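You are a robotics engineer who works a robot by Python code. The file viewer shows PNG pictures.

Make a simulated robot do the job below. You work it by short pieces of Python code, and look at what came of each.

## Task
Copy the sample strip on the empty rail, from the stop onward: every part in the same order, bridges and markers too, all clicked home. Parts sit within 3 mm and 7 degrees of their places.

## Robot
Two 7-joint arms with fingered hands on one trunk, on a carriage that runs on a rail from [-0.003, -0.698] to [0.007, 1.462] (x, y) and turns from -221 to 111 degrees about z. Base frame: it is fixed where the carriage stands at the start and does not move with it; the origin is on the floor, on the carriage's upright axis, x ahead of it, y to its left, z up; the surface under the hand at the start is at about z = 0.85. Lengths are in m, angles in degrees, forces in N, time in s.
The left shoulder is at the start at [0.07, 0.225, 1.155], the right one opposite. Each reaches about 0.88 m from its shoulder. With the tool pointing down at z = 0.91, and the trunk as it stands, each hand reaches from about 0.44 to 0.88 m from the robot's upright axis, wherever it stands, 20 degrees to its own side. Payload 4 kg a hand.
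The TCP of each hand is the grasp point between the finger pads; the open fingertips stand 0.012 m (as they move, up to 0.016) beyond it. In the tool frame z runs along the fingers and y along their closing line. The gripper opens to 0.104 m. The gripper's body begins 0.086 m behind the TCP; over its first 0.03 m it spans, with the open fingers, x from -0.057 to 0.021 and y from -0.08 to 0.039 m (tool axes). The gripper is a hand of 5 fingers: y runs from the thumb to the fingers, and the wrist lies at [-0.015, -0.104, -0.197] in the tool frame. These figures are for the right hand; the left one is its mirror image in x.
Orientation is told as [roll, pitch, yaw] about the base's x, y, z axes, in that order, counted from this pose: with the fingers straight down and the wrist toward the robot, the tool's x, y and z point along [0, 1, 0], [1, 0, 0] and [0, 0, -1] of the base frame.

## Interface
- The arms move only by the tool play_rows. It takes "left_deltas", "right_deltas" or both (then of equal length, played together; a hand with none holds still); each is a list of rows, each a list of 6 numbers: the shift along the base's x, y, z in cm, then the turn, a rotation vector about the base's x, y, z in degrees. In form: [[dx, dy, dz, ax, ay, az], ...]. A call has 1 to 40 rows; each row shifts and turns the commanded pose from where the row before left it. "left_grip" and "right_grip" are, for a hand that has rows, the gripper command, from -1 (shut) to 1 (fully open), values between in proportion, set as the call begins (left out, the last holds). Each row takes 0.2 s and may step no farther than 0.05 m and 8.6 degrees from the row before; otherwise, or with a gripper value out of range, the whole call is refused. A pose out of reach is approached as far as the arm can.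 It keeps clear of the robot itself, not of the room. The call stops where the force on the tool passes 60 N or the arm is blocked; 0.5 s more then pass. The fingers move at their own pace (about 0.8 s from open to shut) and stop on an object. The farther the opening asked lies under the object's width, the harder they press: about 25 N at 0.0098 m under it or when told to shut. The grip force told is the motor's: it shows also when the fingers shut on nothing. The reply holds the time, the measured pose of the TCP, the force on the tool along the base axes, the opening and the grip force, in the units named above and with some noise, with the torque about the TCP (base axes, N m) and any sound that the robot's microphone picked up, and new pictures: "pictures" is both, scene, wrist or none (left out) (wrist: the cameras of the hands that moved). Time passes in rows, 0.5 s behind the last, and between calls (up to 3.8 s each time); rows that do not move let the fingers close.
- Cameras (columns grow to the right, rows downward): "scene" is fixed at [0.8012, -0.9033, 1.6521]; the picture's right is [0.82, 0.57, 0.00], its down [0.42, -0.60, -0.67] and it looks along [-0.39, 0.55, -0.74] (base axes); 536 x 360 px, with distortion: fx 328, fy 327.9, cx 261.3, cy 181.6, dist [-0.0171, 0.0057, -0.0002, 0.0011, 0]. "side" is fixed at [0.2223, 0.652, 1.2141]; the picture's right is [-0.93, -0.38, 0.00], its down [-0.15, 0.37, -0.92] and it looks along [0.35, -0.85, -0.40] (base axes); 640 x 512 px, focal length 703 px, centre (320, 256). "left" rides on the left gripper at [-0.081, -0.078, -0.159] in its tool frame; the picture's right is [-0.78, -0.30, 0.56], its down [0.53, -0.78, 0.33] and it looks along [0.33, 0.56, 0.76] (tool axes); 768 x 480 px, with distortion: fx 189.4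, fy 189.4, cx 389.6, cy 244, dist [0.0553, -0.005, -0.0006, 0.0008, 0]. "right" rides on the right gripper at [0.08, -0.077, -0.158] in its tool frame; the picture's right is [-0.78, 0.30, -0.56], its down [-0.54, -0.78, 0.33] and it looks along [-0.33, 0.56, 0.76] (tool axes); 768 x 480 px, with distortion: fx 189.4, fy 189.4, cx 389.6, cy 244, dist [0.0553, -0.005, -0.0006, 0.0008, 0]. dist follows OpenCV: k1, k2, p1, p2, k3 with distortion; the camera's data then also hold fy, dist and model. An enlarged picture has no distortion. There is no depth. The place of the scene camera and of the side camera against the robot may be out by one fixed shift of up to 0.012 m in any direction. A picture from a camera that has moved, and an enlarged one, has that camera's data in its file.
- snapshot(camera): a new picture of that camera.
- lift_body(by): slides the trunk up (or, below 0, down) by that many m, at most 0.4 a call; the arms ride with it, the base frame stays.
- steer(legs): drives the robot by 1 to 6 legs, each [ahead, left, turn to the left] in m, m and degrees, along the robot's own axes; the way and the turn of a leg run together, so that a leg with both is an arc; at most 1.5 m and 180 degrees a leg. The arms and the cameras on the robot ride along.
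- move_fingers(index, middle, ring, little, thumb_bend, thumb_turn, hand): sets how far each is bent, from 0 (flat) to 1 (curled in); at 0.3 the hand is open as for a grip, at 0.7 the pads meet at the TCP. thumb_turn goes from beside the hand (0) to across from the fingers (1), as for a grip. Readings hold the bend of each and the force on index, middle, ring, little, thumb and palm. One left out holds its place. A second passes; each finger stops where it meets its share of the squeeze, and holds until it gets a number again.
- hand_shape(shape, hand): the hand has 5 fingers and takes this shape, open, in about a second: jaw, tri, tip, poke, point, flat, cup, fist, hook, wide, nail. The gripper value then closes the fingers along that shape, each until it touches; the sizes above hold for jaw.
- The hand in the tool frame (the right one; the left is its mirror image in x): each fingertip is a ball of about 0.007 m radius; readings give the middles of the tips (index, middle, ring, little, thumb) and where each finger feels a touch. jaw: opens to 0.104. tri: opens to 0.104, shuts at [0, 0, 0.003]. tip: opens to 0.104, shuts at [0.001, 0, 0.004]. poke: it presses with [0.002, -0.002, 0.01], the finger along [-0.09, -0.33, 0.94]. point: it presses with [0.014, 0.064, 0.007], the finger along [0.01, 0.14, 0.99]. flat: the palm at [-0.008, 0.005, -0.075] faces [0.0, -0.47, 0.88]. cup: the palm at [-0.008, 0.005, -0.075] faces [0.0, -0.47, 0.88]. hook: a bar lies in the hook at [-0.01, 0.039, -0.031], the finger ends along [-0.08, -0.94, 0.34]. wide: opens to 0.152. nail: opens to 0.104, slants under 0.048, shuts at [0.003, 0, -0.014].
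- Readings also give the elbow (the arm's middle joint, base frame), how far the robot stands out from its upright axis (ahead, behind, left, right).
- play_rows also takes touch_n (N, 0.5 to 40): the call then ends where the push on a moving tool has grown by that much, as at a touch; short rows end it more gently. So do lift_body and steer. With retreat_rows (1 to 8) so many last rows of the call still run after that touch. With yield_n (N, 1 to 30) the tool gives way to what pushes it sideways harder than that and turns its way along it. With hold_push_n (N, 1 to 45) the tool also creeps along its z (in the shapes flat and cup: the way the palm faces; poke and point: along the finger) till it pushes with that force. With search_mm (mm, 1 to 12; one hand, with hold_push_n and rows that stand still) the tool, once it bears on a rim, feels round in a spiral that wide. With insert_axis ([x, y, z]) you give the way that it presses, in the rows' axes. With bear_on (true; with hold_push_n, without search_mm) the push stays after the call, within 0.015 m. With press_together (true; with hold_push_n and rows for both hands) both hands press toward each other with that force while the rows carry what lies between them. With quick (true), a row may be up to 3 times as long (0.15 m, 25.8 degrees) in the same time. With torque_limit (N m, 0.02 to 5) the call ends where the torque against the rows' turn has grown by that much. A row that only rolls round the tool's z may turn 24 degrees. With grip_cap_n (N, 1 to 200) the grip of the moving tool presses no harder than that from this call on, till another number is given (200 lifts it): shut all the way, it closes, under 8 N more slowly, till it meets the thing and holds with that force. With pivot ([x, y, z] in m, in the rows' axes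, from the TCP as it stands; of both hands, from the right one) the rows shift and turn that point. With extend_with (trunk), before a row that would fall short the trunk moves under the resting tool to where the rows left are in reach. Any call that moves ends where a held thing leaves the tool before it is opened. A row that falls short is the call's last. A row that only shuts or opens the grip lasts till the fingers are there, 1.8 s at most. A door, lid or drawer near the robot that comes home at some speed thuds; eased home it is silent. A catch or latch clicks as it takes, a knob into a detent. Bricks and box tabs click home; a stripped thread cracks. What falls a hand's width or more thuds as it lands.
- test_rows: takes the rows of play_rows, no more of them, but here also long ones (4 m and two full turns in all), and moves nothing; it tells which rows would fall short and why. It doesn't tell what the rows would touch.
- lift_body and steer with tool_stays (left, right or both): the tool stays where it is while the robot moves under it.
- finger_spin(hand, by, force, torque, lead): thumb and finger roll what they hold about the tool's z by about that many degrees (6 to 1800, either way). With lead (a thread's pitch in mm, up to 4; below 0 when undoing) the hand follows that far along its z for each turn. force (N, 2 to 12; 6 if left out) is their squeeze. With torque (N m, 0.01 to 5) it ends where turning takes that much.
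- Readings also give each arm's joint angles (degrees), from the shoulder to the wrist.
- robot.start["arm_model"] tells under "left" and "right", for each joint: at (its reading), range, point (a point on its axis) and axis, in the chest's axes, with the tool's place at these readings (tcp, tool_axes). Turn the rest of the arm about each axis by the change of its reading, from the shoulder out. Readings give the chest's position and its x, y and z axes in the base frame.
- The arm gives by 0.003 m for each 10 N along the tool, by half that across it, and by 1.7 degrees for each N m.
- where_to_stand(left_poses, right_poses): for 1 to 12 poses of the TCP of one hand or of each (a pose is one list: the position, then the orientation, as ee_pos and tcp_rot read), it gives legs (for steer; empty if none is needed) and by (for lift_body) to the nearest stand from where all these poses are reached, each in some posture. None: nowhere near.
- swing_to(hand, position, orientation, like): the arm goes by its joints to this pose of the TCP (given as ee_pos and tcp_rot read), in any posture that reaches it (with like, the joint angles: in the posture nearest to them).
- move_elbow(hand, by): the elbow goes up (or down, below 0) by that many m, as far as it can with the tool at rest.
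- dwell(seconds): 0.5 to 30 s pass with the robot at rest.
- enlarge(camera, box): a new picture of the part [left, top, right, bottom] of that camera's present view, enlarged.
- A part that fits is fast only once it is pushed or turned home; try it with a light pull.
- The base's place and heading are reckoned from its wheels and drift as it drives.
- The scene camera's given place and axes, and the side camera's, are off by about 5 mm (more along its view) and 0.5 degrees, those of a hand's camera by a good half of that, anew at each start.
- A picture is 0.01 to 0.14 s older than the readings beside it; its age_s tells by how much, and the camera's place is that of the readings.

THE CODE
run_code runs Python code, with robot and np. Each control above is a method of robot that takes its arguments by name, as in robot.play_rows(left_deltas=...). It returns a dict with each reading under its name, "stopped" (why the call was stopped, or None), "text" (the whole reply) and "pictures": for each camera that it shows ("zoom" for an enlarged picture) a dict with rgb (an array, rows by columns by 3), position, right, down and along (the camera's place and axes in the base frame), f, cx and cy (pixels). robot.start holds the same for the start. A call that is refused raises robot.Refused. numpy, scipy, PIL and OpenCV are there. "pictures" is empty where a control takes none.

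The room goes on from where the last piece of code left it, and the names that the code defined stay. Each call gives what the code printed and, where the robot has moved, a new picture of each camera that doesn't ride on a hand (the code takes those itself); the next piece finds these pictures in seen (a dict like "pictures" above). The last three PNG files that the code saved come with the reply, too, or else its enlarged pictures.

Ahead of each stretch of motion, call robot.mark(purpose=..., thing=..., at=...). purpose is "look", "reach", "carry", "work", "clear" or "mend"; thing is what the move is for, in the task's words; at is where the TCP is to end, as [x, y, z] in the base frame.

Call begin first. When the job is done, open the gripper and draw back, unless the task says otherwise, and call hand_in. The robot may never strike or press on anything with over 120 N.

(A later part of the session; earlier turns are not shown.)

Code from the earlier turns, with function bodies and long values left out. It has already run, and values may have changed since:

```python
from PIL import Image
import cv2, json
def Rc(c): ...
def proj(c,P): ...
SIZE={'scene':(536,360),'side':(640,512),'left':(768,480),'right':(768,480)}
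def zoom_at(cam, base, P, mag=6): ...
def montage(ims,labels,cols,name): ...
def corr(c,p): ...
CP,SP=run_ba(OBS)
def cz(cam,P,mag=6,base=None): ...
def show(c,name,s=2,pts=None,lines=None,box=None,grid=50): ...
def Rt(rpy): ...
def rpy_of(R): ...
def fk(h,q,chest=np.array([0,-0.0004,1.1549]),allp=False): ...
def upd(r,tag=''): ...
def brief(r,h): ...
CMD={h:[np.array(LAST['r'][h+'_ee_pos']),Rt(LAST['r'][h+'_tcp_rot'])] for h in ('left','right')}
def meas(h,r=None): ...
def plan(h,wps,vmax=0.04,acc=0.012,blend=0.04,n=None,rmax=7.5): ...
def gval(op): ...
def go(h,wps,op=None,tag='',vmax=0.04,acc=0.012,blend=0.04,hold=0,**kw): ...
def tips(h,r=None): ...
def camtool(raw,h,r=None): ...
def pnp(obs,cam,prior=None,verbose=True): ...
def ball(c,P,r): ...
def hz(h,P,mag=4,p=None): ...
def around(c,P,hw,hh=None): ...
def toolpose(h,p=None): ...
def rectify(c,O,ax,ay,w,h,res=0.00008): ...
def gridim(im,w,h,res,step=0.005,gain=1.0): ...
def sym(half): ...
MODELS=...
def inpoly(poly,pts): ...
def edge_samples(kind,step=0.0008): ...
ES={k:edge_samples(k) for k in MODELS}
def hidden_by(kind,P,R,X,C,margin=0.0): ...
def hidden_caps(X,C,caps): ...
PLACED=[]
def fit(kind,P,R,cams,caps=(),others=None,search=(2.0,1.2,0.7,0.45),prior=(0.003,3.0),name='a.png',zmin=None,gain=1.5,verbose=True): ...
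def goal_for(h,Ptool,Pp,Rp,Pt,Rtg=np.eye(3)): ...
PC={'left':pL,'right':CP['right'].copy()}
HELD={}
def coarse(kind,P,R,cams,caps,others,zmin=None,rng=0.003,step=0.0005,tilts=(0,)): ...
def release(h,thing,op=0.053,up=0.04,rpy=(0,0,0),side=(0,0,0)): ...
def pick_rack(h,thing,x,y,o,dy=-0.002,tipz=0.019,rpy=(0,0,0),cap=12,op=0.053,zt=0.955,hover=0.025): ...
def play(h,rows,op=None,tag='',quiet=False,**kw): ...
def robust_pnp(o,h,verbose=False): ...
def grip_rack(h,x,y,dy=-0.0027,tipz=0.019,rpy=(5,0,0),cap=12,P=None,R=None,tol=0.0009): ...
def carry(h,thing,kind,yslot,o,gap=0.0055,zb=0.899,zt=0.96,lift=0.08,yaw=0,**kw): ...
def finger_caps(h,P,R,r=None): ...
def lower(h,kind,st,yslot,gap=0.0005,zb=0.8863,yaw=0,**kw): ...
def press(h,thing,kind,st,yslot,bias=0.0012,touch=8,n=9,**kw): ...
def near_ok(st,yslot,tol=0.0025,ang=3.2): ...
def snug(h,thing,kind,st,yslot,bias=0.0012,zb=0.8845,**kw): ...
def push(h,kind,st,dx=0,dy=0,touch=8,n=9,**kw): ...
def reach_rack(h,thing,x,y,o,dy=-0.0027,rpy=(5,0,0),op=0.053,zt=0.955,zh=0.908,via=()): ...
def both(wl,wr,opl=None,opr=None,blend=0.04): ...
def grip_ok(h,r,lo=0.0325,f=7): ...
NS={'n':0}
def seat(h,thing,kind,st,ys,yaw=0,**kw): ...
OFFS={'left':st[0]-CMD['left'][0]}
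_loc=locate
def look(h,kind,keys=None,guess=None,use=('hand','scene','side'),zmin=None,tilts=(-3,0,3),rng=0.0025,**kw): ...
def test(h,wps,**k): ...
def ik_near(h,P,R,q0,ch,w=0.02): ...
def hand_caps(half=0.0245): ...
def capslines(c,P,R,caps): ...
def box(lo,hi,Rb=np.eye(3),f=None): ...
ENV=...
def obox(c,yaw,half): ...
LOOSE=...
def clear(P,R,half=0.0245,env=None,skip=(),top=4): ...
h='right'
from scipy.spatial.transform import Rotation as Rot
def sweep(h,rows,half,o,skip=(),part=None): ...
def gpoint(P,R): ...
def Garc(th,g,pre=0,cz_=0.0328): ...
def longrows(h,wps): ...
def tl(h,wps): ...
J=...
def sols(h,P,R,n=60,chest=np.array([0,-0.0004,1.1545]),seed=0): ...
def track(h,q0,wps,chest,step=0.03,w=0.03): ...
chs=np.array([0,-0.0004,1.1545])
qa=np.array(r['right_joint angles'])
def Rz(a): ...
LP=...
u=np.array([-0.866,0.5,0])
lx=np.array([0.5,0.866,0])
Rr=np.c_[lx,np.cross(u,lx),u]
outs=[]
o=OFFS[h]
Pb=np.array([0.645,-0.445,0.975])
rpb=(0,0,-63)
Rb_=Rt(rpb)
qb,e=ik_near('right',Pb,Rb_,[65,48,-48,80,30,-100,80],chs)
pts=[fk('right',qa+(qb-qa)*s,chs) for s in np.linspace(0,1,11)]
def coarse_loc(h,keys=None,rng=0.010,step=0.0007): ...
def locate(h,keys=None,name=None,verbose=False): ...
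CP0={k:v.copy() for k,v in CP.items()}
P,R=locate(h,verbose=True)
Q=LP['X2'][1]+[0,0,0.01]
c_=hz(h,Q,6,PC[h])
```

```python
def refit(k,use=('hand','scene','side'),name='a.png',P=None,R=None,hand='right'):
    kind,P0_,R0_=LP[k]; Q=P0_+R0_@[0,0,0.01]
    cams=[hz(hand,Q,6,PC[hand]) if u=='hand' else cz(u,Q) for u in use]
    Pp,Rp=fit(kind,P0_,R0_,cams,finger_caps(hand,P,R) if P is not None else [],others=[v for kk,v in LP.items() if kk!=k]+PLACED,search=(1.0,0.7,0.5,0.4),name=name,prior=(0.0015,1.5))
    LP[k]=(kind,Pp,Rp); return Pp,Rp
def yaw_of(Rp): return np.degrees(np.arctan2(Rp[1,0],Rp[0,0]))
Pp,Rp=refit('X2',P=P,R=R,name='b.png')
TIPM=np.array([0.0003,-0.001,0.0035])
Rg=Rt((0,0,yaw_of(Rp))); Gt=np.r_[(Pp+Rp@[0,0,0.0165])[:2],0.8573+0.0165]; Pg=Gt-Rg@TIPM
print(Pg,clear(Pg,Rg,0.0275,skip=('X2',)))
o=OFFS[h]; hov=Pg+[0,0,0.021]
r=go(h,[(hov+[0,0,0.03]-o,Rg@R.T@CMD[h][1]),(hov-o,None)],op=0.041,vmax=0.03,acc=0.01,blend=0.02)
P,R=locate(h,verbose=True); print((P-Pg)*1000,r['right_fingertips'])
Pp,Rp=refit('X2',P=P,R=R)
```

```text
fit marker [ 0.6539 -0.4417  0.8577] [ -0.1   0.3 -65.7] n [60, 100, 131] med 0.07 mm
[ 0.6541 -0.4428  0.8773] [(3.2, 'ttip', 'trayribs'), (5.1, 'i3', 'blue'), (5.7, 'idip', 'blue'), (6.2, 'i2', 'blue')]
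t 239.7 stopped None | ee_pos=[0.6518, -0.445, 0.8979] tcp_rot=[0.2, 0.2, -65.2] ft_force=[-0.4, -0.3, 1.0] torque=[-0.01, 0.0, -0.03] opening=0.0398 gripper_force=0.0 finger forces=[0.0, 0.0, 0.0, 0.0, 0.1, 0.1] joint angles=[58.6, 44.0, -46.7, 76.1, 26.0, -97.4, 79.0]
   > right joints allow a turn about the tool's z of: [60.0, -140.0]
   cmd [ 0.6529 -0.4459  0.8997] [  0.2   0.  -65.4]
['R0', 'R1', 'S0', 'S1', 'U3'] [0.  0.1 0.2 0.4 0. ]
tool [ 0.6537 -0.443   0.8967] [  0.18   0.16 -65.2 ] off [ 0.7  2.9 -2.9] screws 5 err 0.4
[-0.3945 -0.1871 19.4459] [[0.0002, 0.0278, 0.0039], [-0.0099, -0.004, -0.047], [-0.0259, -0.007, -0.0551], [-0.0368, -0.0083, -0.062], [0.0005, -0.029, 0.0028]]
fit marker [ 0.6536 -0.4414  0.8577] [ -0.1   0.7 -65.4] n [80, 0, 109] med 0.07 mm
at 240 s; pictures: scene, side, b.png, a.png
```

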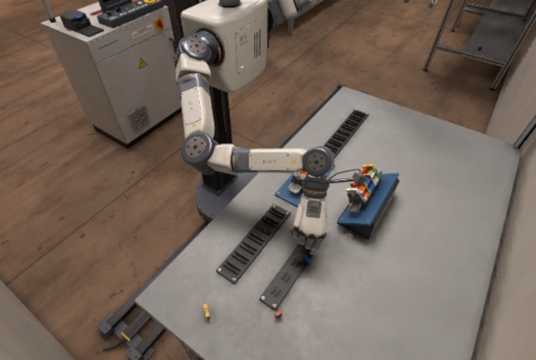

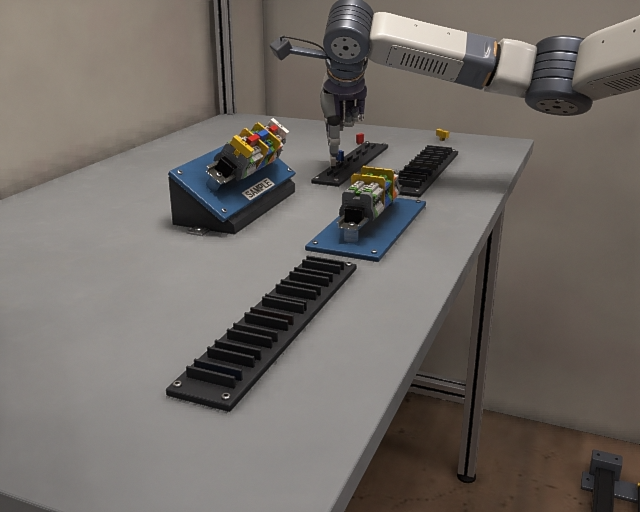

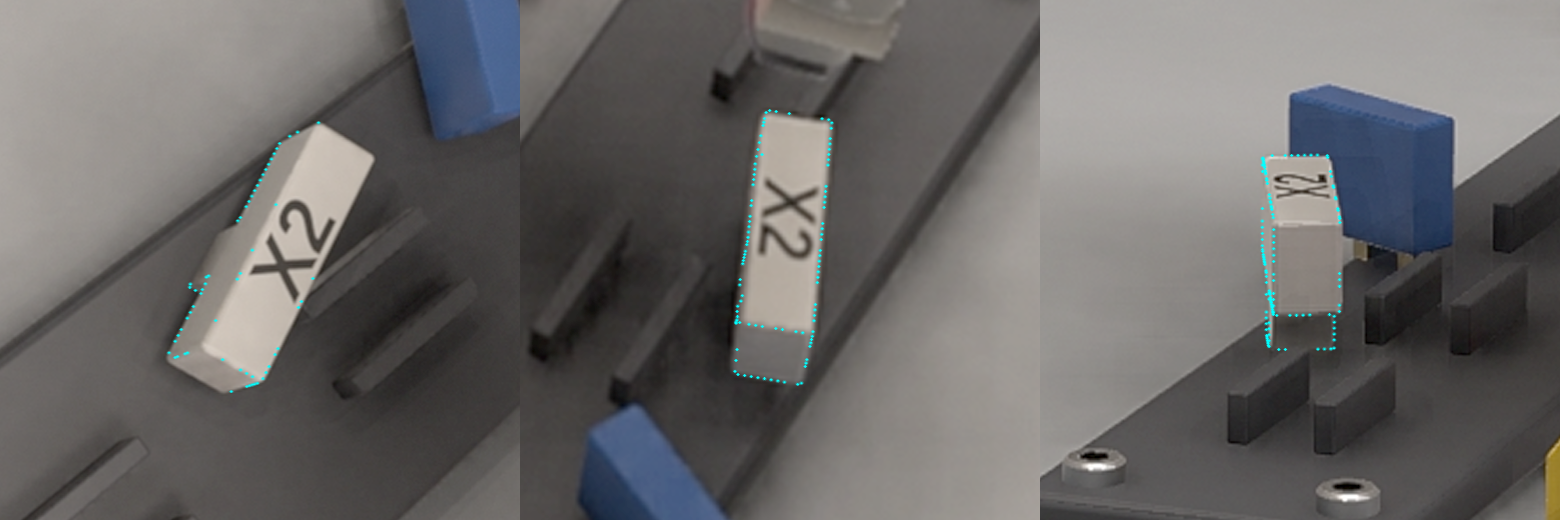

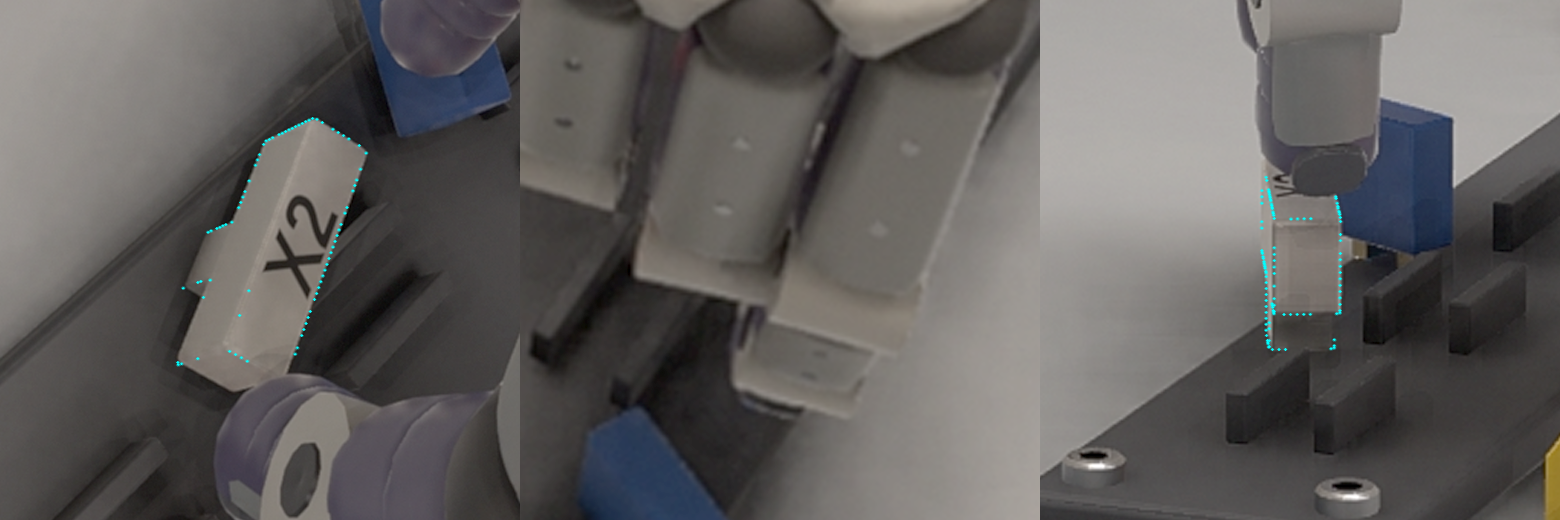

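```python
import io,contextlib
def setmodel(kind,L,t,H,b,tab=0.008):
    if kind=='marker': MODELS[kind]=(np.array([[tab/2,0],[tab/2,b],[L/2,b],[L/2,H],[-L/2,H],[-L/2,b],[-tab/2,b],[-tab/2,0]]),t)
    else: MODELS[kind]=(np.array([[L/2,b],[L/2,H],[-L/2,H],[-L/2,b]]),t)
    ES[kind]=edge_samples(kind,0.0006)
def edge_score(kind,P,R,cams,caps=(),others=()):
    S,D=ES[kind]; X=S@R.T+P; Dw=D@R.T; tot=0
    for c in cams:
        if 'G' not in c:
            ppm=c['f']/((P-c['position'])@c['along'])/1000
            im=cv2.GaussianBlur(np.sqrt(c['rgb'].astype(np.float32)+4),(0,0),max(0.15*ppm,0.8)); c['G']=(cv2.Sobel(im,-1,1,0)/8*ppm,cv2.Sobel(im,-1,0,1)/8*ppm)
        gx,gy=c['G']; ok=~hidden_by(kind,P,R,X,c['position'])&~hidden_caps(X,c['position'],caps)
        for k_,oP,oR in others:
            if np.linalg.norm(oP-P)<0.07: ok&=~hidden_by(k_,oP,oR,X,c['position'])
        if ok.sum()<5: continue
        u=proj(c,X[ok]); tn=proj(c,X[ok]+Dw[ok]*1e-4)-u; n=np.c_[-tn[:,1],tn[:,0]]/np.linalg.norm(tn,axis=1)[:,None]; q=u[None].astype(np.float32)
        a=cv2.remap(gx,q[...,0],q[...,1],cv2.INTER_LINEAR)[0]; b=cv2.remap(gy,q[...,0],q[...,1],cv2.INTER_LINEAR)[0]
        tot+=np.tanh(np.linalg.norm(a*n[:,0,None]+b*n[:,1,None],axis=1)/4).mean()
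    return tot
from scipy.optimize import minimize
def dimfit(k,cams,d0,z0,caps=()):
    kind,P0_,R0_=LP[k]; oth=[v for kk,v in LP.items() if kk!=k]
    def f(x):
        setmodel(kind,*(np.array(d0)+x[3:]*1e-3)); return -edge_score(kind,np.r_[P0_[:2]+x[:2]*1e-3,z0],Rz(yaw_of(R0_)+x[2]),cams,caps,oth)
    best=None
    for dL in (0,-1):
        x0=np.zeros(7); x0[3]=dL; s=minimize(f,x0,method='Nelder-Mead',options=dict(initial_simplex=np.vstack([x0,x0+np.eye(7)*0.4]),maxfev=400,xatol=0.02,fatol=1e-4))
        if best is None or s.fun<best.fun: best=s
    x=best.x; print(k,'pos',P0_[:2]+x[:2]*1e-3,'yaw %.1f'%(yaw_of(R0_)+x[2]),'L,t,H,b',np.array(d0)*1000+x[3:],'score %.2f'%-best.fun); setmodel(kind,*d0); return x
Q=LP['X1'][1]+[0,0,0.01]; dimfit('X1',[cz('scene',Q),cz('side',Q)],(0.032,0.0085,0.0206,0.008),0.8493)
Q=LP['X2'][1]+[0,0,0.01]; dimfit('X2',[c_,hz(h,Q,6,PC[h]),cz('side',Q)],(0.032,0.0085,0.0206,0.008),0.8573)
Q=LP['red2'][1]+[0,0,0.01]; dimfit('red2',[cz('scene',Q),cz('side',Q),hz(h,Q,6,PC[h])],(0.0162,0.0074,0.0206,0.0028),0.8493)
Q=LP['blue'][1]+[0,0,0.01]; dimfit('blue',[c_,cz('side',Q),cz('scene',Q)],(0.0252,0.0074,0.0206,0.0028),0.8573)
```

```text
X1 pos [ 0.531 -0.736] yaw -35.8 L,t,H,b [31.0459  8.3677 20.4905  8.184 ] score 1.40
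X2 pos [ 0.6537 -0.4418] yaw -65.9 L,t,H,b [31.5858  8.8332 20.2804  8.3821] score 2.02
red2 pos [ 0.675  -0.6434] yaw 67.8 L,t,H,b [15.5363  7.4989 20.4845  3.1969] score 2.03
blue pos [ 0.6605 -0.4842] yaw -24.6 L,t,H,b [24.3434  7.541  20.9192  3.1355] score 1.45
at 240 s; pictures: 2295_zoom.png, 2296_zoom.png, 2297_zoom.png
```

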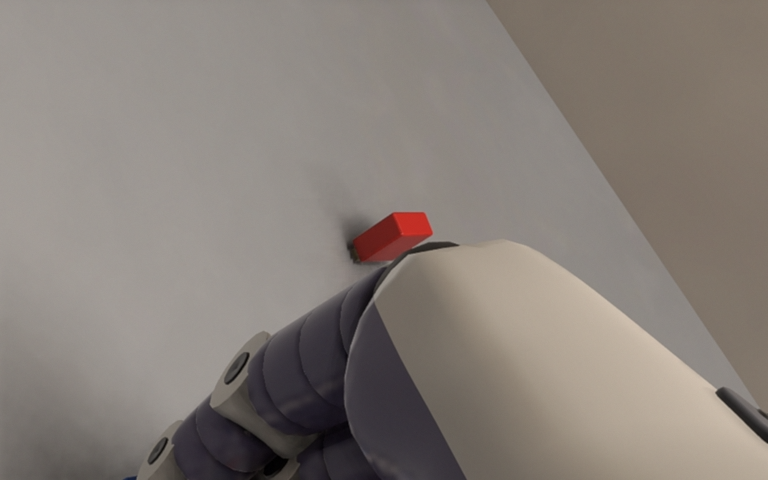

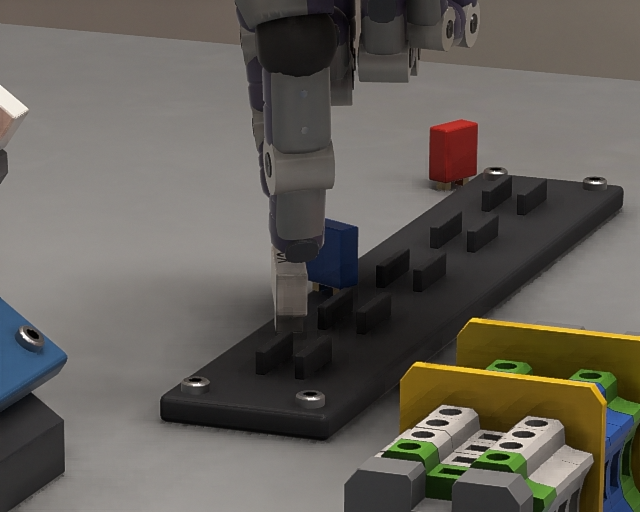

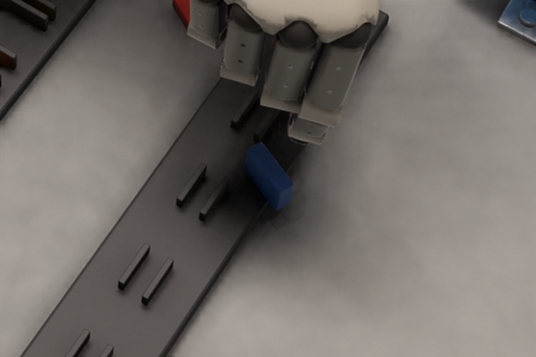

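```python
setmodel('marker',0.0312,0.0085,0.0204,0.0082); setmodel('br2',0.0156,0.0075,0.0205,0.0031); setmodel('br3',0.0244,0.0075,0.0205,0.0031)
LP['X2']=('marker',np.array([0.6537,-0.4418,0.8573]),Rz(-65.7)); LP['blue']=('br3',np.array([0.6605,-0.4843,0.8573]),Rz(-24.6)); LP['red2']=('br2',np.array([0.675,-0.6435,0.8493]),Rz(67.8)); LP['X1']=('marker',np.array([0.531,-0.736,0.8493]),Rz(-35.8))
Rg=Rt((0,0,-65.7)); Gt=LP['X2'][1]+[0,0,0.0162]; Pg=Gt-Rg@TIPM
g=CMD[h][0]+Pg-P; dR=Rg@R.T
r=go(h,[(np.r_[g[:2],0.5*(g[2]+CMD[h][0][2])],dR@CMD[h][1]),(g,None)],vmax=0.012,acc=0.005)
P,R=locate(h,verbose=True); print('err in tool axes',R.T@(P-Pg)*1000,r['right_fingertips'])
Q=LP['X2'][1]+[0,0,0.012]
c_=hz(h,Q,6,PC[h]); cs=cz('side',Q); t=np.array(r['right_fingertips'])@R.T+P
montage([cv2.resize(show(c,None,s=2,box=around(c,Q,200),lines=[ball(c,t[0],0.0067),ball(c,t[4],0.0078)]),(700,700)) for c in (c_,cs)],['',''],2,'a.png')
```

```text
t 240.8 stopped None | ee_pos=[0.6545, -0.4455, 0.8781] tcp_rot=[-0.2, 0.0, -65.7] ft_force=[0.2, 0.9, -0.5] torque=[0.0, 0.0, -0.01] opening=0.0398 gripper_force=0.1 finger forces=[0.0, 0.1, 0.0, 0.1, 0.0, 0.0] joint angles=[57.6, 43.6, -48.2, 74.6, 25.7, -95.7, 80.5]
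   > right joints allow a turn about the tool's z of: [60.0, -140.0]
   cmd [ 0.6531 -0.4457  0.8799] [ -0.   -0.1 -65.9]
['R1', 'S0', 'S1'] [0.  0.1 0.1]
FEW SCREWS ['R1', 'S0', 'S1']
coarse shift [-2.3 -0.9  1.2] score 5.1 of 10
['R1', 'S0', 'S1', 'U3'] [0.1 0.2 0.4 0. ]
tool [ 0.6543 -0.4432  0.8777] [ -0.26   0.03 -65.74] off [ 1.2  2.5 -2.2] screws 4 err 0.4
err in tool axes [ 0.3032  0.542  -0.6977] [[0.0002, 0.0278, 0.0039], [-0.0099, -0.004, -0.047], [-0.0259, -0.007, -0.0551], [-0.0368, -0.0083, -0.062], [0.0005, -0.029, 0.0028]]
at 241 s; pictures: scene, side, a.png
```

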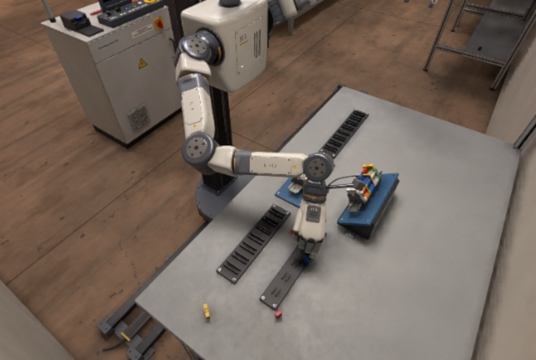

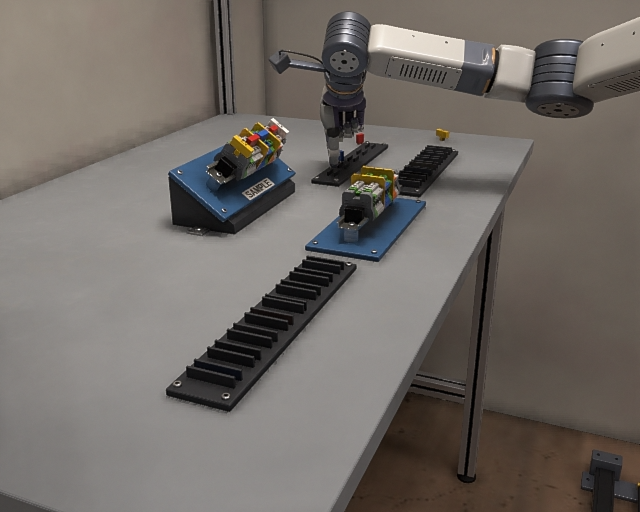

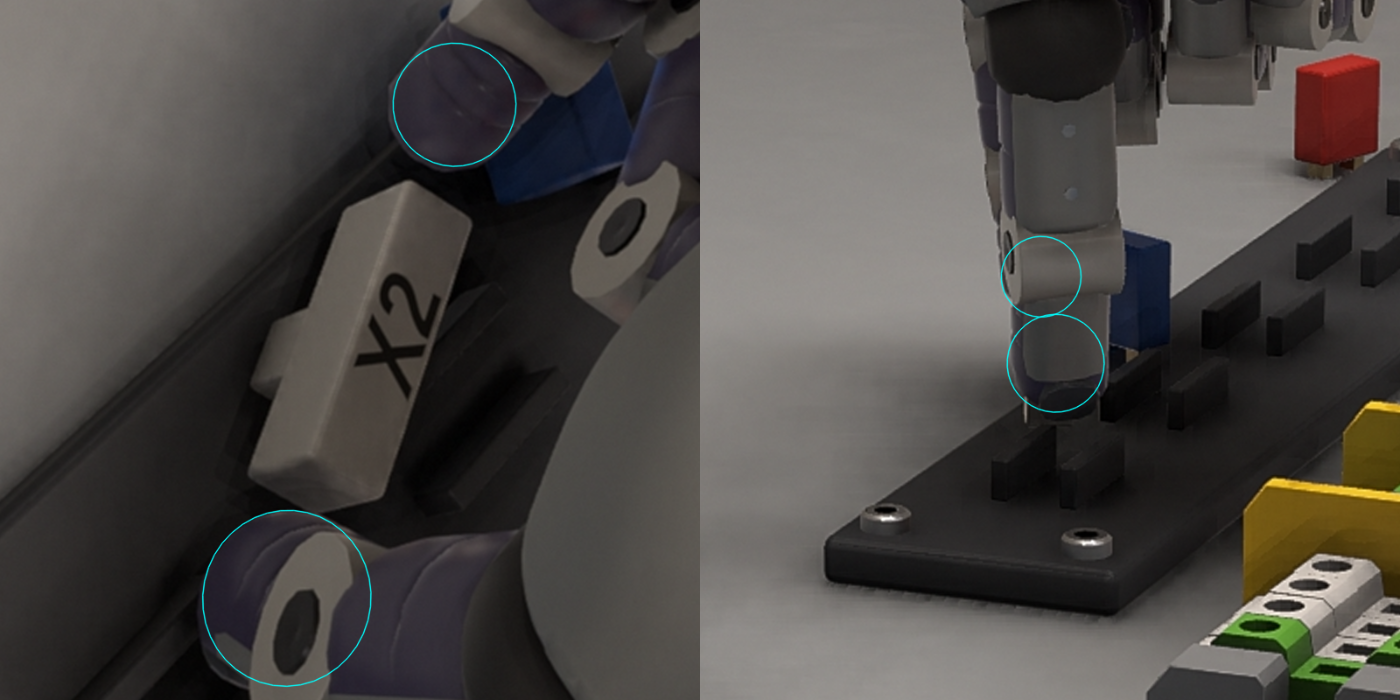

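```python
r=play(h,np.zeros((1,6)),op=0,grip_cap_n=11); print(r['right_fingertips'],r.get('right_touch'))
HELD[h]=(R.T@(LP['X2'][1]-P),R.T@LP['X2'][2])
ok=grip_ok(h,r,lo=0.021,f=7)
oth=PLACED; Pp,Rp=refit('X2',use=('hand',),P=P,R=R,name='b.png')
```

```text
t 242.2 stopped None | ee_pos=[0.6545, -0.4451, 0.8781] tcp_rot=[-0.2, 0.0, -65.7] ft_force=[0.1, 0.2, 0.3] torque=[-0.01, -0.02, 0.01] opening=0.0251 gripper_force=10.8 finger forces=[10.5, 0.0, 0.0, 0.0, 10.4, 0.0] joint angles=[57.6, 43.5, -48.2, 74.6, 25.7, -95.7, 80.5]
   > right joints allow a turn about the tool's z of: [60.0, -140.0]
   cmd [ 0.6531 -0.4457  0.8799] [ -0.   -0.1 -65.9]
[[-0.0002, 0.021, 0.0046], [-0.009, -0.0035, -0.0523], [-0.0253, -0.0065, -0.0597], [-0.0356, -0.0083, -0.066], [-0.0001, -0.0208, 0.0029]] [[0.0005, 0.0173, 0.0038], None, None, None, [0.0, -0.0147, 0.0019]]
grip ok 0.0251 [10.5, 0.0, 0.0, 0.0, 10.4, 0.0] [[0.0005, 0.0173, 0.0038], None, None, None, [0.0, -0.0147, 0.0019]]
fit marker [ 0.6548 -0.4395  0.8612] [  0.5  -0.3 -63.7] n [86] med 0.02 mm
at 242 s; pictures: scene, side, b.png
```

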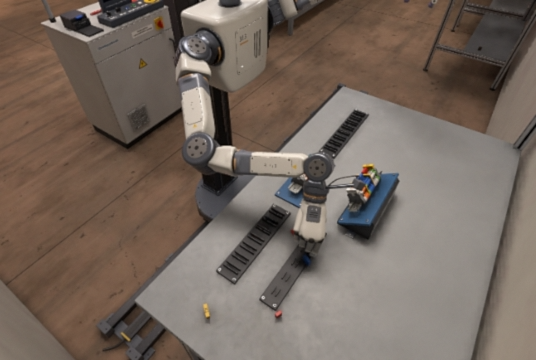

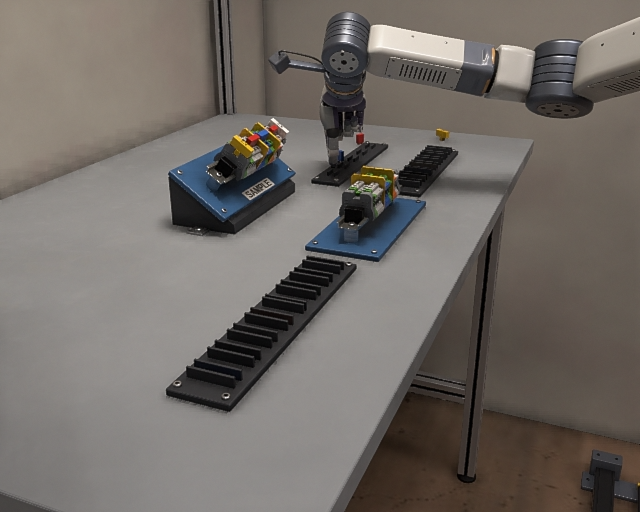

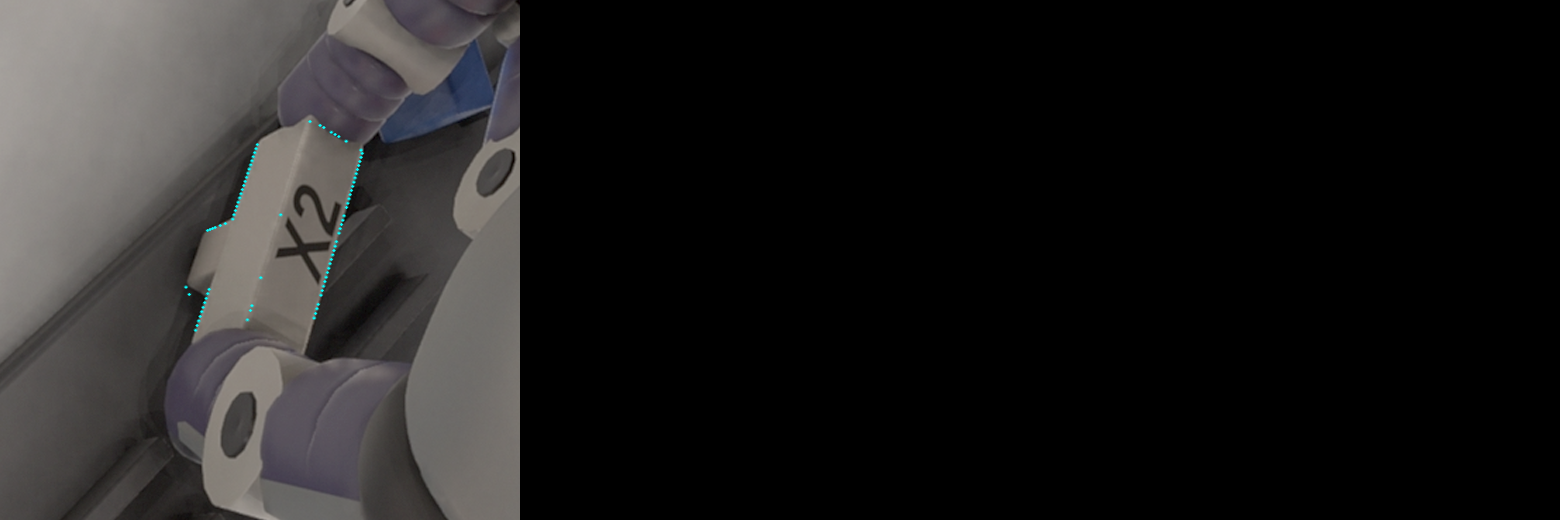

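```python
del LOOSE['X2']; X2L=LP.pop('X2')
def carry2(h,thing,kind,Pt,Rtg,o,zb,zt=0.975,lift=0.07,via=(),**kw):
    a,b=HELD[h]; Rg=Rtg@b.T; hov=np.r_[Pt[:2],zb]-Rg@a
    robot.mark(purpose='carry',thing=thing,at=(np.array(Pt)-Rg@a).round(4).tolist())
    rows=plan(h,[(CMD[h][0]+[0,0,lift],None)]+list(via)+[(np.r_[hov[:2],zt]-o,Rg),(hov-o,None)],blend=0.03)
    t=robot.test_rows(**{h+'_deltas':rows.tolist()})['text']
    if 'every row is in reach' not in t: print(t); return None
    r=play(h,rows)
    if r['stopped']: return None
    print(r.get(h+'_touch'))
    return look(h,kind,None,**kw)
TX2=np.array([0.5091,-0.2753,0.9092])
st=carry2(h,'marker X2','marker',TX2,np.eye(3),np.array([0.001,0.002,-0.002]),zb=0.925,zt=0.97,lift=0.06)
```

```text
t 245.4 stopped None | ee_pos=[0.5097, -0.2773, 0.9478] tcp_rot=[-0.2, 0.3, -0.2] ft_force=[0.2, -0.7, 0.0] torque=[0.0, -0.02, 0.0] opening=0.0258 gripper_force=10.5 finger forces=[10.9, 0.0, 0.0, 0.0, 10.8, 0.0] joint angles=[48.8, 63.5, -43.6, 124.7, 51.4, -83.1, 50.3]
   > right joints allow a turn about the tool's z of: [120.0, -220.0]
   cmd [ 0.5096 -0.2773  0.9474] [-0.3  0.  -0. ]
[[0.0003, 0.0163, 0.004], None, None, None, [-0.0001, -0.016, 0.0029]]
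tool [ 0.5102 -0.275   0.9458] [-0.17  0.15 -0.26] off [ 0.5  2.3 -1.6] screws 9 err 0.4
fit marker [ 0.5099 -0.2754  0.926 ] [-2.   2.2 -0.3] n [80, 40, 129] med 0.06 mm
in hand [-0.3 -0.2 19.9]
at 245 s; pictures: scene, side, a.png
```

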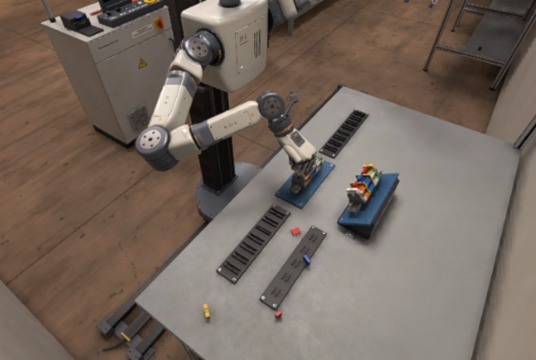

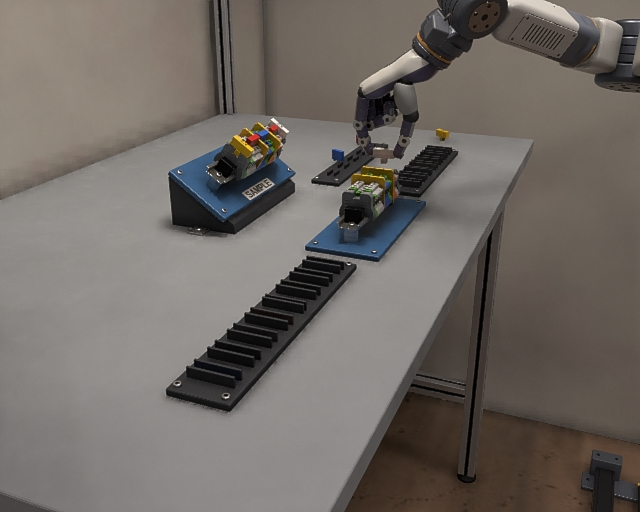

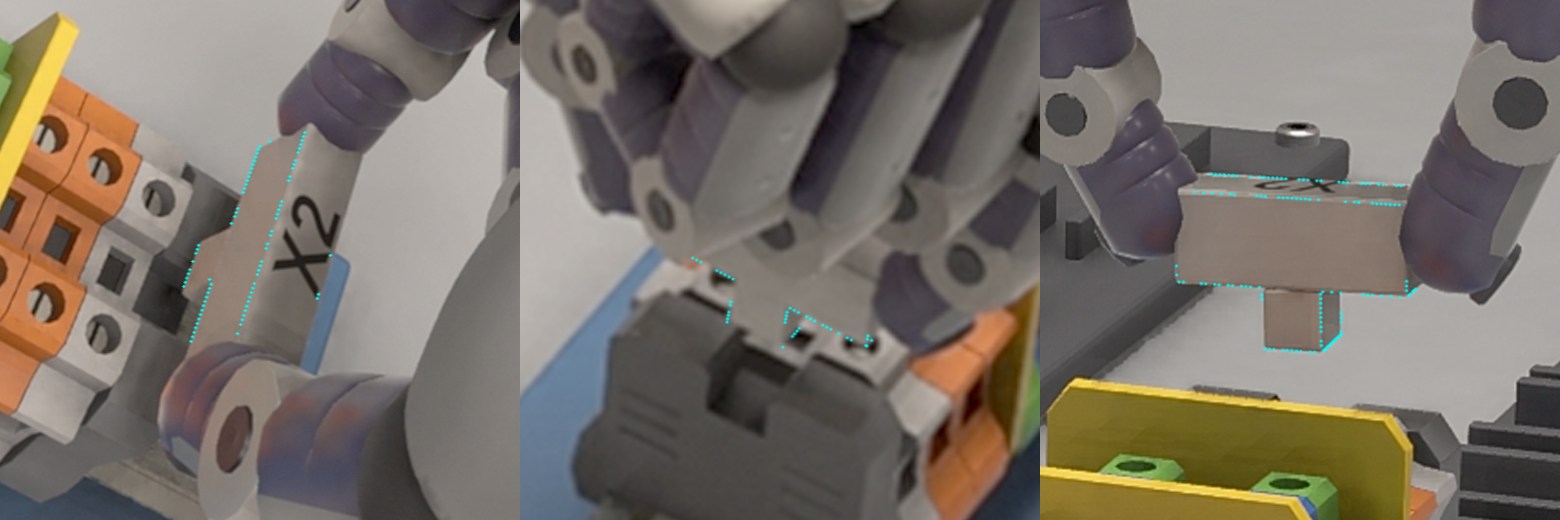

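```python
def toward(h,kind,st,Pt,Rtg=np.eye(3),vmax=0.008,**kw):
    P,R,Pp,Rp=st; g=goal_for(h,P,Pp,Rp,Pt,Rtg)
    r=go(h,[((CMD[h][0]*[0.25,.25,.55]+g[0]*[0.75,.75,.45]),g[1]),g],vmax=vmax,acc=0.004,quiet=True)
    print('F',r[h+'_ft_force'],r['stopped'],'snap' in r['text'])
    kw=dict(tilts=(-2,0,2),rng=0.0015)|kw
    return look(h,kind,None,**kw)
robot.mark(purpose='work',thing='marker X2',at=[0.5095,-0.2752,0.929])
st=toward(h,'marker',st,[0.5091,-0.2756,0.9182])
```

```text
F [-0.1, 0.7, -0.5] None False
tool [ 0.5085 -0.2769  0.9382] [ 2.06 -2.17  0.22] off [ 0.5  1.3 -1.4] screws 10 err 0.4
fit marker [ 0.5087 -0.2764  0.9187] [0.2 0.4 0.3] n [79, 23, 144] med 0.05 mm
in hand [-0.2 -0.6 19.5]
at 246 s; pictures: scene, side, a.png
```

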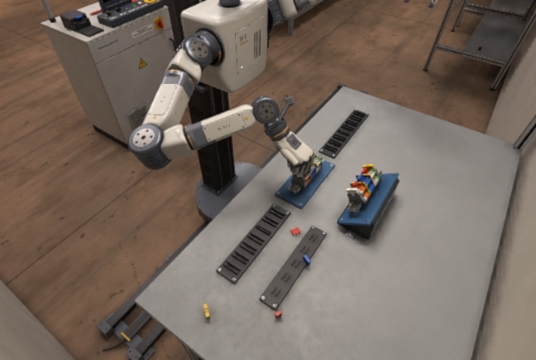

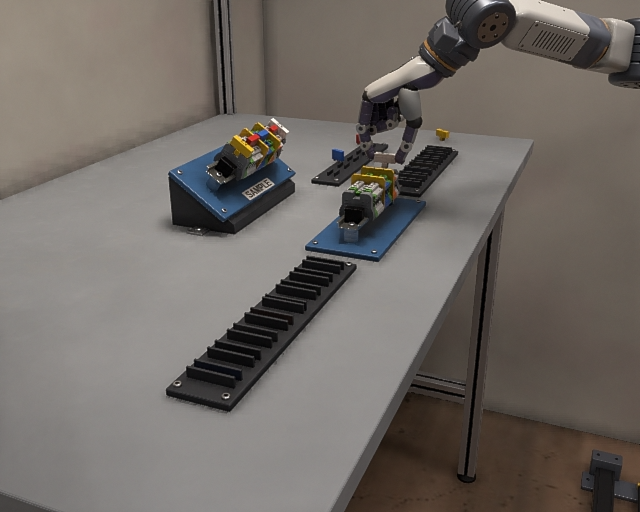

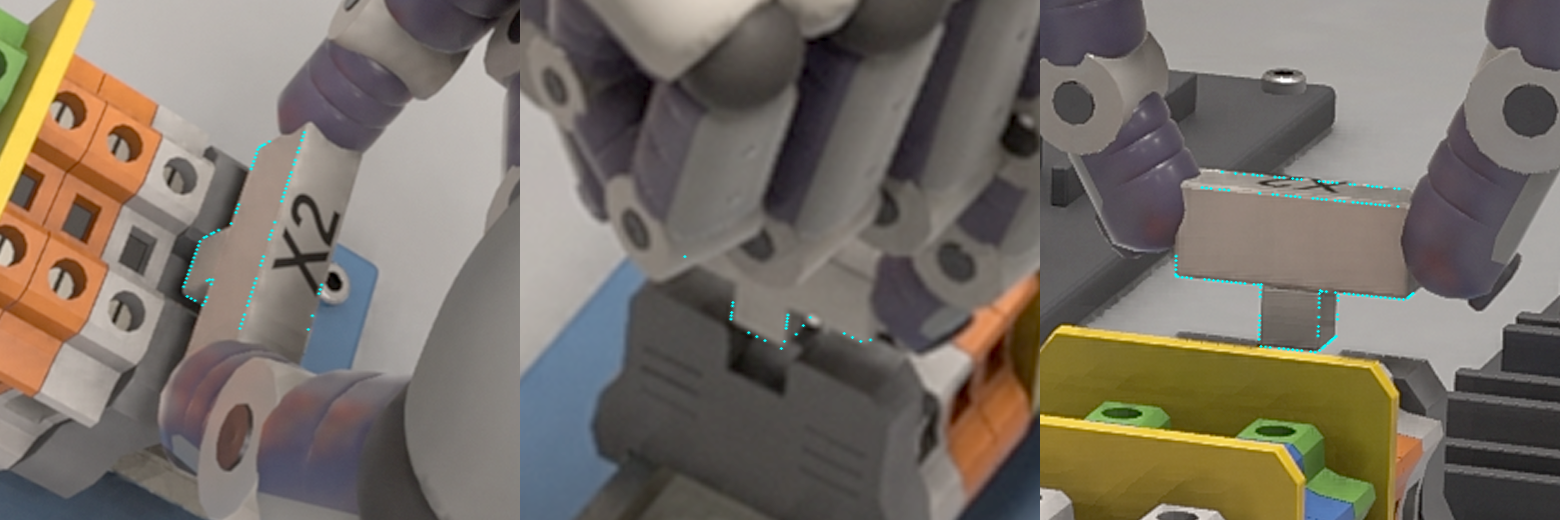

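```python
r=play(h,[[0.04,0.08,-0.10,0,0,0],[0,0.02,-0.25,0,0,0],[0,0,-0.3,0,0,0]],touch_n=4)
st=look(h,'marker',None,tilts=(-2,0,2),rng=0.0015)
```

```text
t 247.3 stopped None | ee_pos=[0.5077, -0.2762, 0.9326] tcp_rot=[2.1, -2.1, 0.1] ft_force=[0.1, -0.5, -0.6] torque=[0.02, 0.0, -0.01] opening=0.0258 gripper_force=10.9 finger forces=[10.9, 0.0, 0.0, 0.0, 10.9, 0.1] joint angles=[44.3, 66.1, -43.0, 125.9, 49.3, -76.4, 51.8]
   > right joints allow a turn about the tool's z of: [110.0, -220.0]
   cmd [ 0.5084 -0.2772  0.9331] [ 1.8 -2.2  0.2]
tool [ 0.5086 -0.275   0.9312] [ 2.08 -2.1   0.2 ] off [ 0.2  2.2 -1.9] screws 10 err 0.4
fit marker [ 0.509  -0.2748  0.9121] [-0.7  0.3  0.5] n [74, 26, 92] med 0.05 mm
in hand [-0.5 -0.3 19.1]
at 247 s; pictures: scene, side, a.png
```

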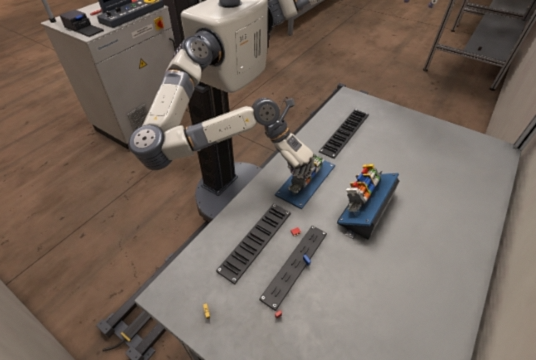

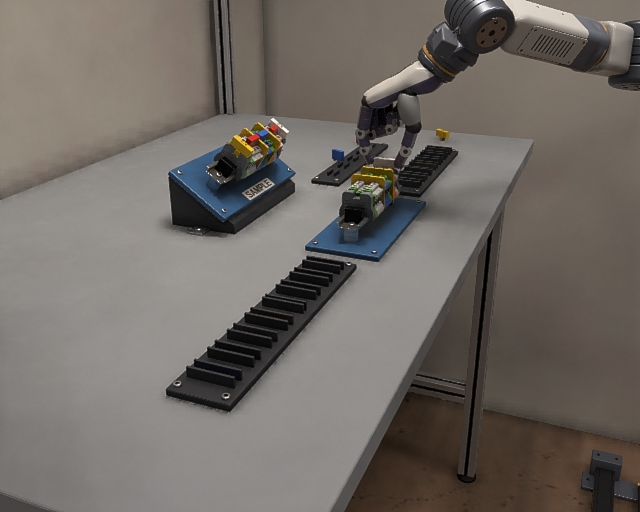

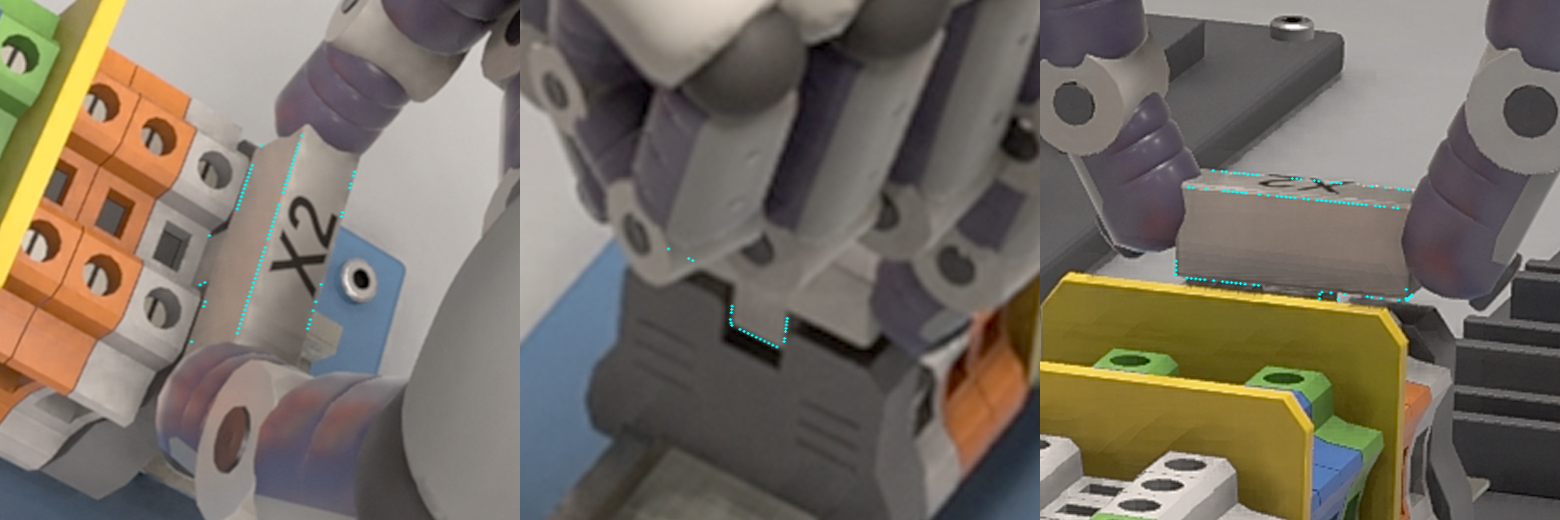

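```python
r=play(h,[[0,-0.07,-0.05,0,0,0]]+[[0,0,-0.14,0,0,0]]*7,touch_n=8)
st=look(h,'marker',None,tilts=(-2,0,2),rng=0.002)
```

```text
t 249.4 stopped stopped in row 8 (right hand): the force on the tool changed by as much as was asked; the commanded pose now lies on the row's line, as far along as the tool got | ee_pos=[0.5079, -0.2775, 0.9301] tcp_rot=[2.0, -2.2, 0.3] ft_force=[0.1, 0.6, 2.6] torque=[-0.02, 0.02, 0.02] opening=0.0268 gripper_force=10.8 finger forces=[11.2, 0.0, 0.0, 0.0, 11.2, 0.0] joint angles=[43.9, 66.2, -43.0, 125.7, 49.0, -75.9, 51.7]
   > right joints allow a turn about the tool's z of: [110.0, -220.0]
   > heard: snap
   > stopped in row 8 (right hand): the force on the tool changed by as much as was asked; the commanded pose now lies on the row's line, as far along as the tool got
   cmd [ 0.5084 -0.2779  0.9306] [ 1.8 -2.2  0.2]
tool [ 0.5089 -0.2757  0.9291] [ 2.05 -2.17  0.22] off [ 0.5  2.2 -1.5] screws 10 err 0.5
fit marker [ 0.509  -0.275   0.9095] [ 0.6  0.4 -0.1] n [55, 38, 75] med 0.07 mm
in hand [ 0.  -0.7 19.6]
at 249 s; pictures: scene, side, a.png
```

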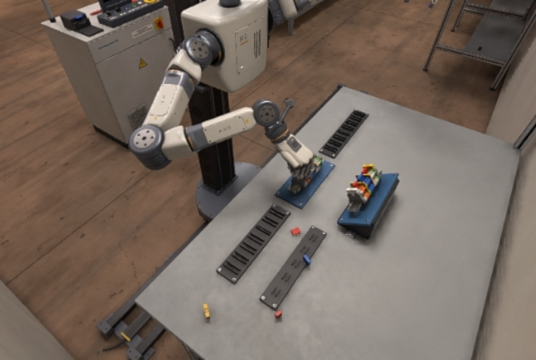

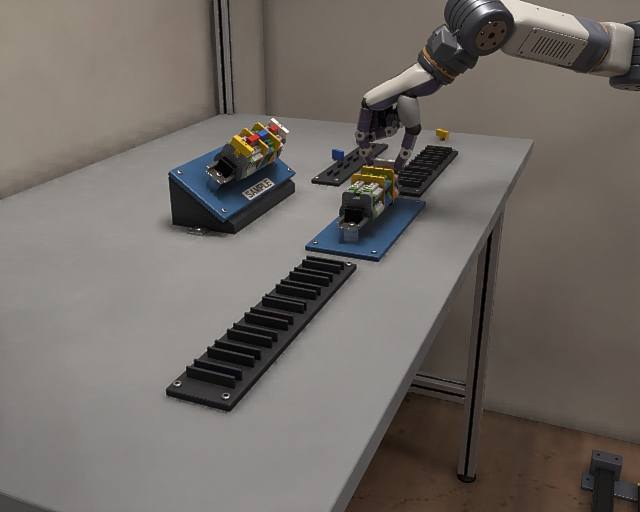

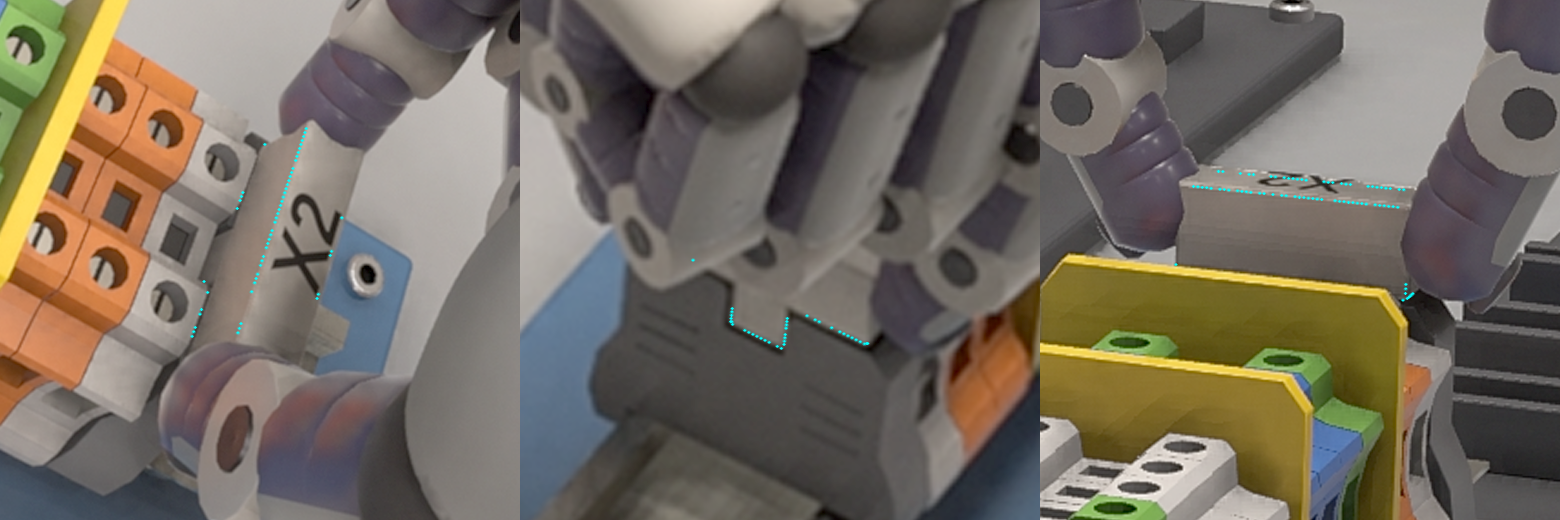

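```python
PLACED.append(('marker',st[2],st[3])); ENV['X2']=obox([0.509,-0.275,0.9238],0,[0.0156,0.0043,0.0061])
r=release(h,'marker X2',op=0.043,rpy=(0,0,0),up=0.03); print(r['stopped'])
def pickpose(k,lean=0,s=0.0175,dl=0,yawoff=90):
    kind,Pp,Rp=LP[k]; Rg=Rz(yaw_of(Rp)+yawoff)@Rt((lean,0,0)); Gt=Pp+[0,0,s]+Rp[:,0]*dl
    return Gt-Rg@TIPM,Rg
Pg,Rg=pickpose('blue',lean=-12); print(Pg,rpy_of(Rg),clear(Pg,Rg,0.0165,skip=('blue',)))
o=np.array([0.001,0.002,-0.002]); hov=Pg+[0,0,0.022]
w=[(np.array([0.53,-0.31,0.98])-o,(0,0,8)),(hov+[-0.01,0.005,0.05]-o,Rg),(hov-o,None)]
rows=plan(h,w,blend=0.03); t=robot.test_rows(right_deltas=np.r_[rows,[[0,0,-2.5,0,0,0]]].tolist())['text']; print(len(rows),t[:200])
if 'every row is in reach' in t:
    robot.mark(purpose='reach',thing='blue bridge',at=Pg.round(4).tolist())
    r=play(h,rows,op=0.019)
    P,R=locate(h,verbose=True); print((P-Pg)*1000,r['right_fingertips'])
    Pp,Rp=refit('blue',P=P,R=R)
```

```text
None
[ 0.6605 -0.4832  0.8783] [-12.    0.   65.4] [(7.2, 'ttip', 'trayribs'), (10.5, 'ttip', 'tray'), (11.4, 'itip', 'tray'), (12.8, 't3', 'trayribs')]
14 every row is in reach
right fingertips at the last pose, as now bent (base frame): [[0.671, -0.46, 0.872], [0.656, -0.489, 0.923], [0.668, -0.497, 0.935], [0.676, -0.502, 0.944], [0.647, -0.512, 0.873
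t 254.4 stopped None | ee_pos=[0.6619, -0.4838, 0.899] tcp_rot=[-12.0, 0.0, 65.1] ft_force=[0.4, 0.2, -0.2] torque=[0.0, -0.01, 0.0] opening=0.0175 gripper_force=0.1 finger forces=[0.0, 0.1, 0.0, 0.0, 0.0, 0.0] joint angles=[63.7, 48.1, -38.0, 43.4, 90.0, -80.7, -84.9]
   > right joints allow a turn about the tool's z of: [210.0, -20.0]
   cmd [ 0.6595 -0.4852  0.9023] [-12.    0.   65.4]
['B2', 'B3', 'R0', 'R1', 'S0', 'S1', 'S3', 'T1', 'U2', 'U1', 'U3'] [0.2 0.3 0.1 0.3 0.1 0.3 0.2 0.3 0.6 0.3 0.2]
tool [ 0.6614 -0.4814  0.898 ] [-12.    -0.24  65.19] off [ 1.9  3.8 -4.3] screws 11 err 0.6
[ 0.8857  1.7897 19.7264] [[-0.0002, 0.0165, 0.0035], [-0.0091, -0.0042, -0.0471], [-0.0243, -0.0072, -0.0549], [-0.0361, -0.0081, -0.0619], [0.0, -0.0173, 0.0038]]
fit br3 [ 0.6605 -0.4844  0.8574] [ -0.2  -0.1 -24.5] n [102, 72, 124] med 0.06 mm
at 254 s; pictures: scene, side, a.png
```

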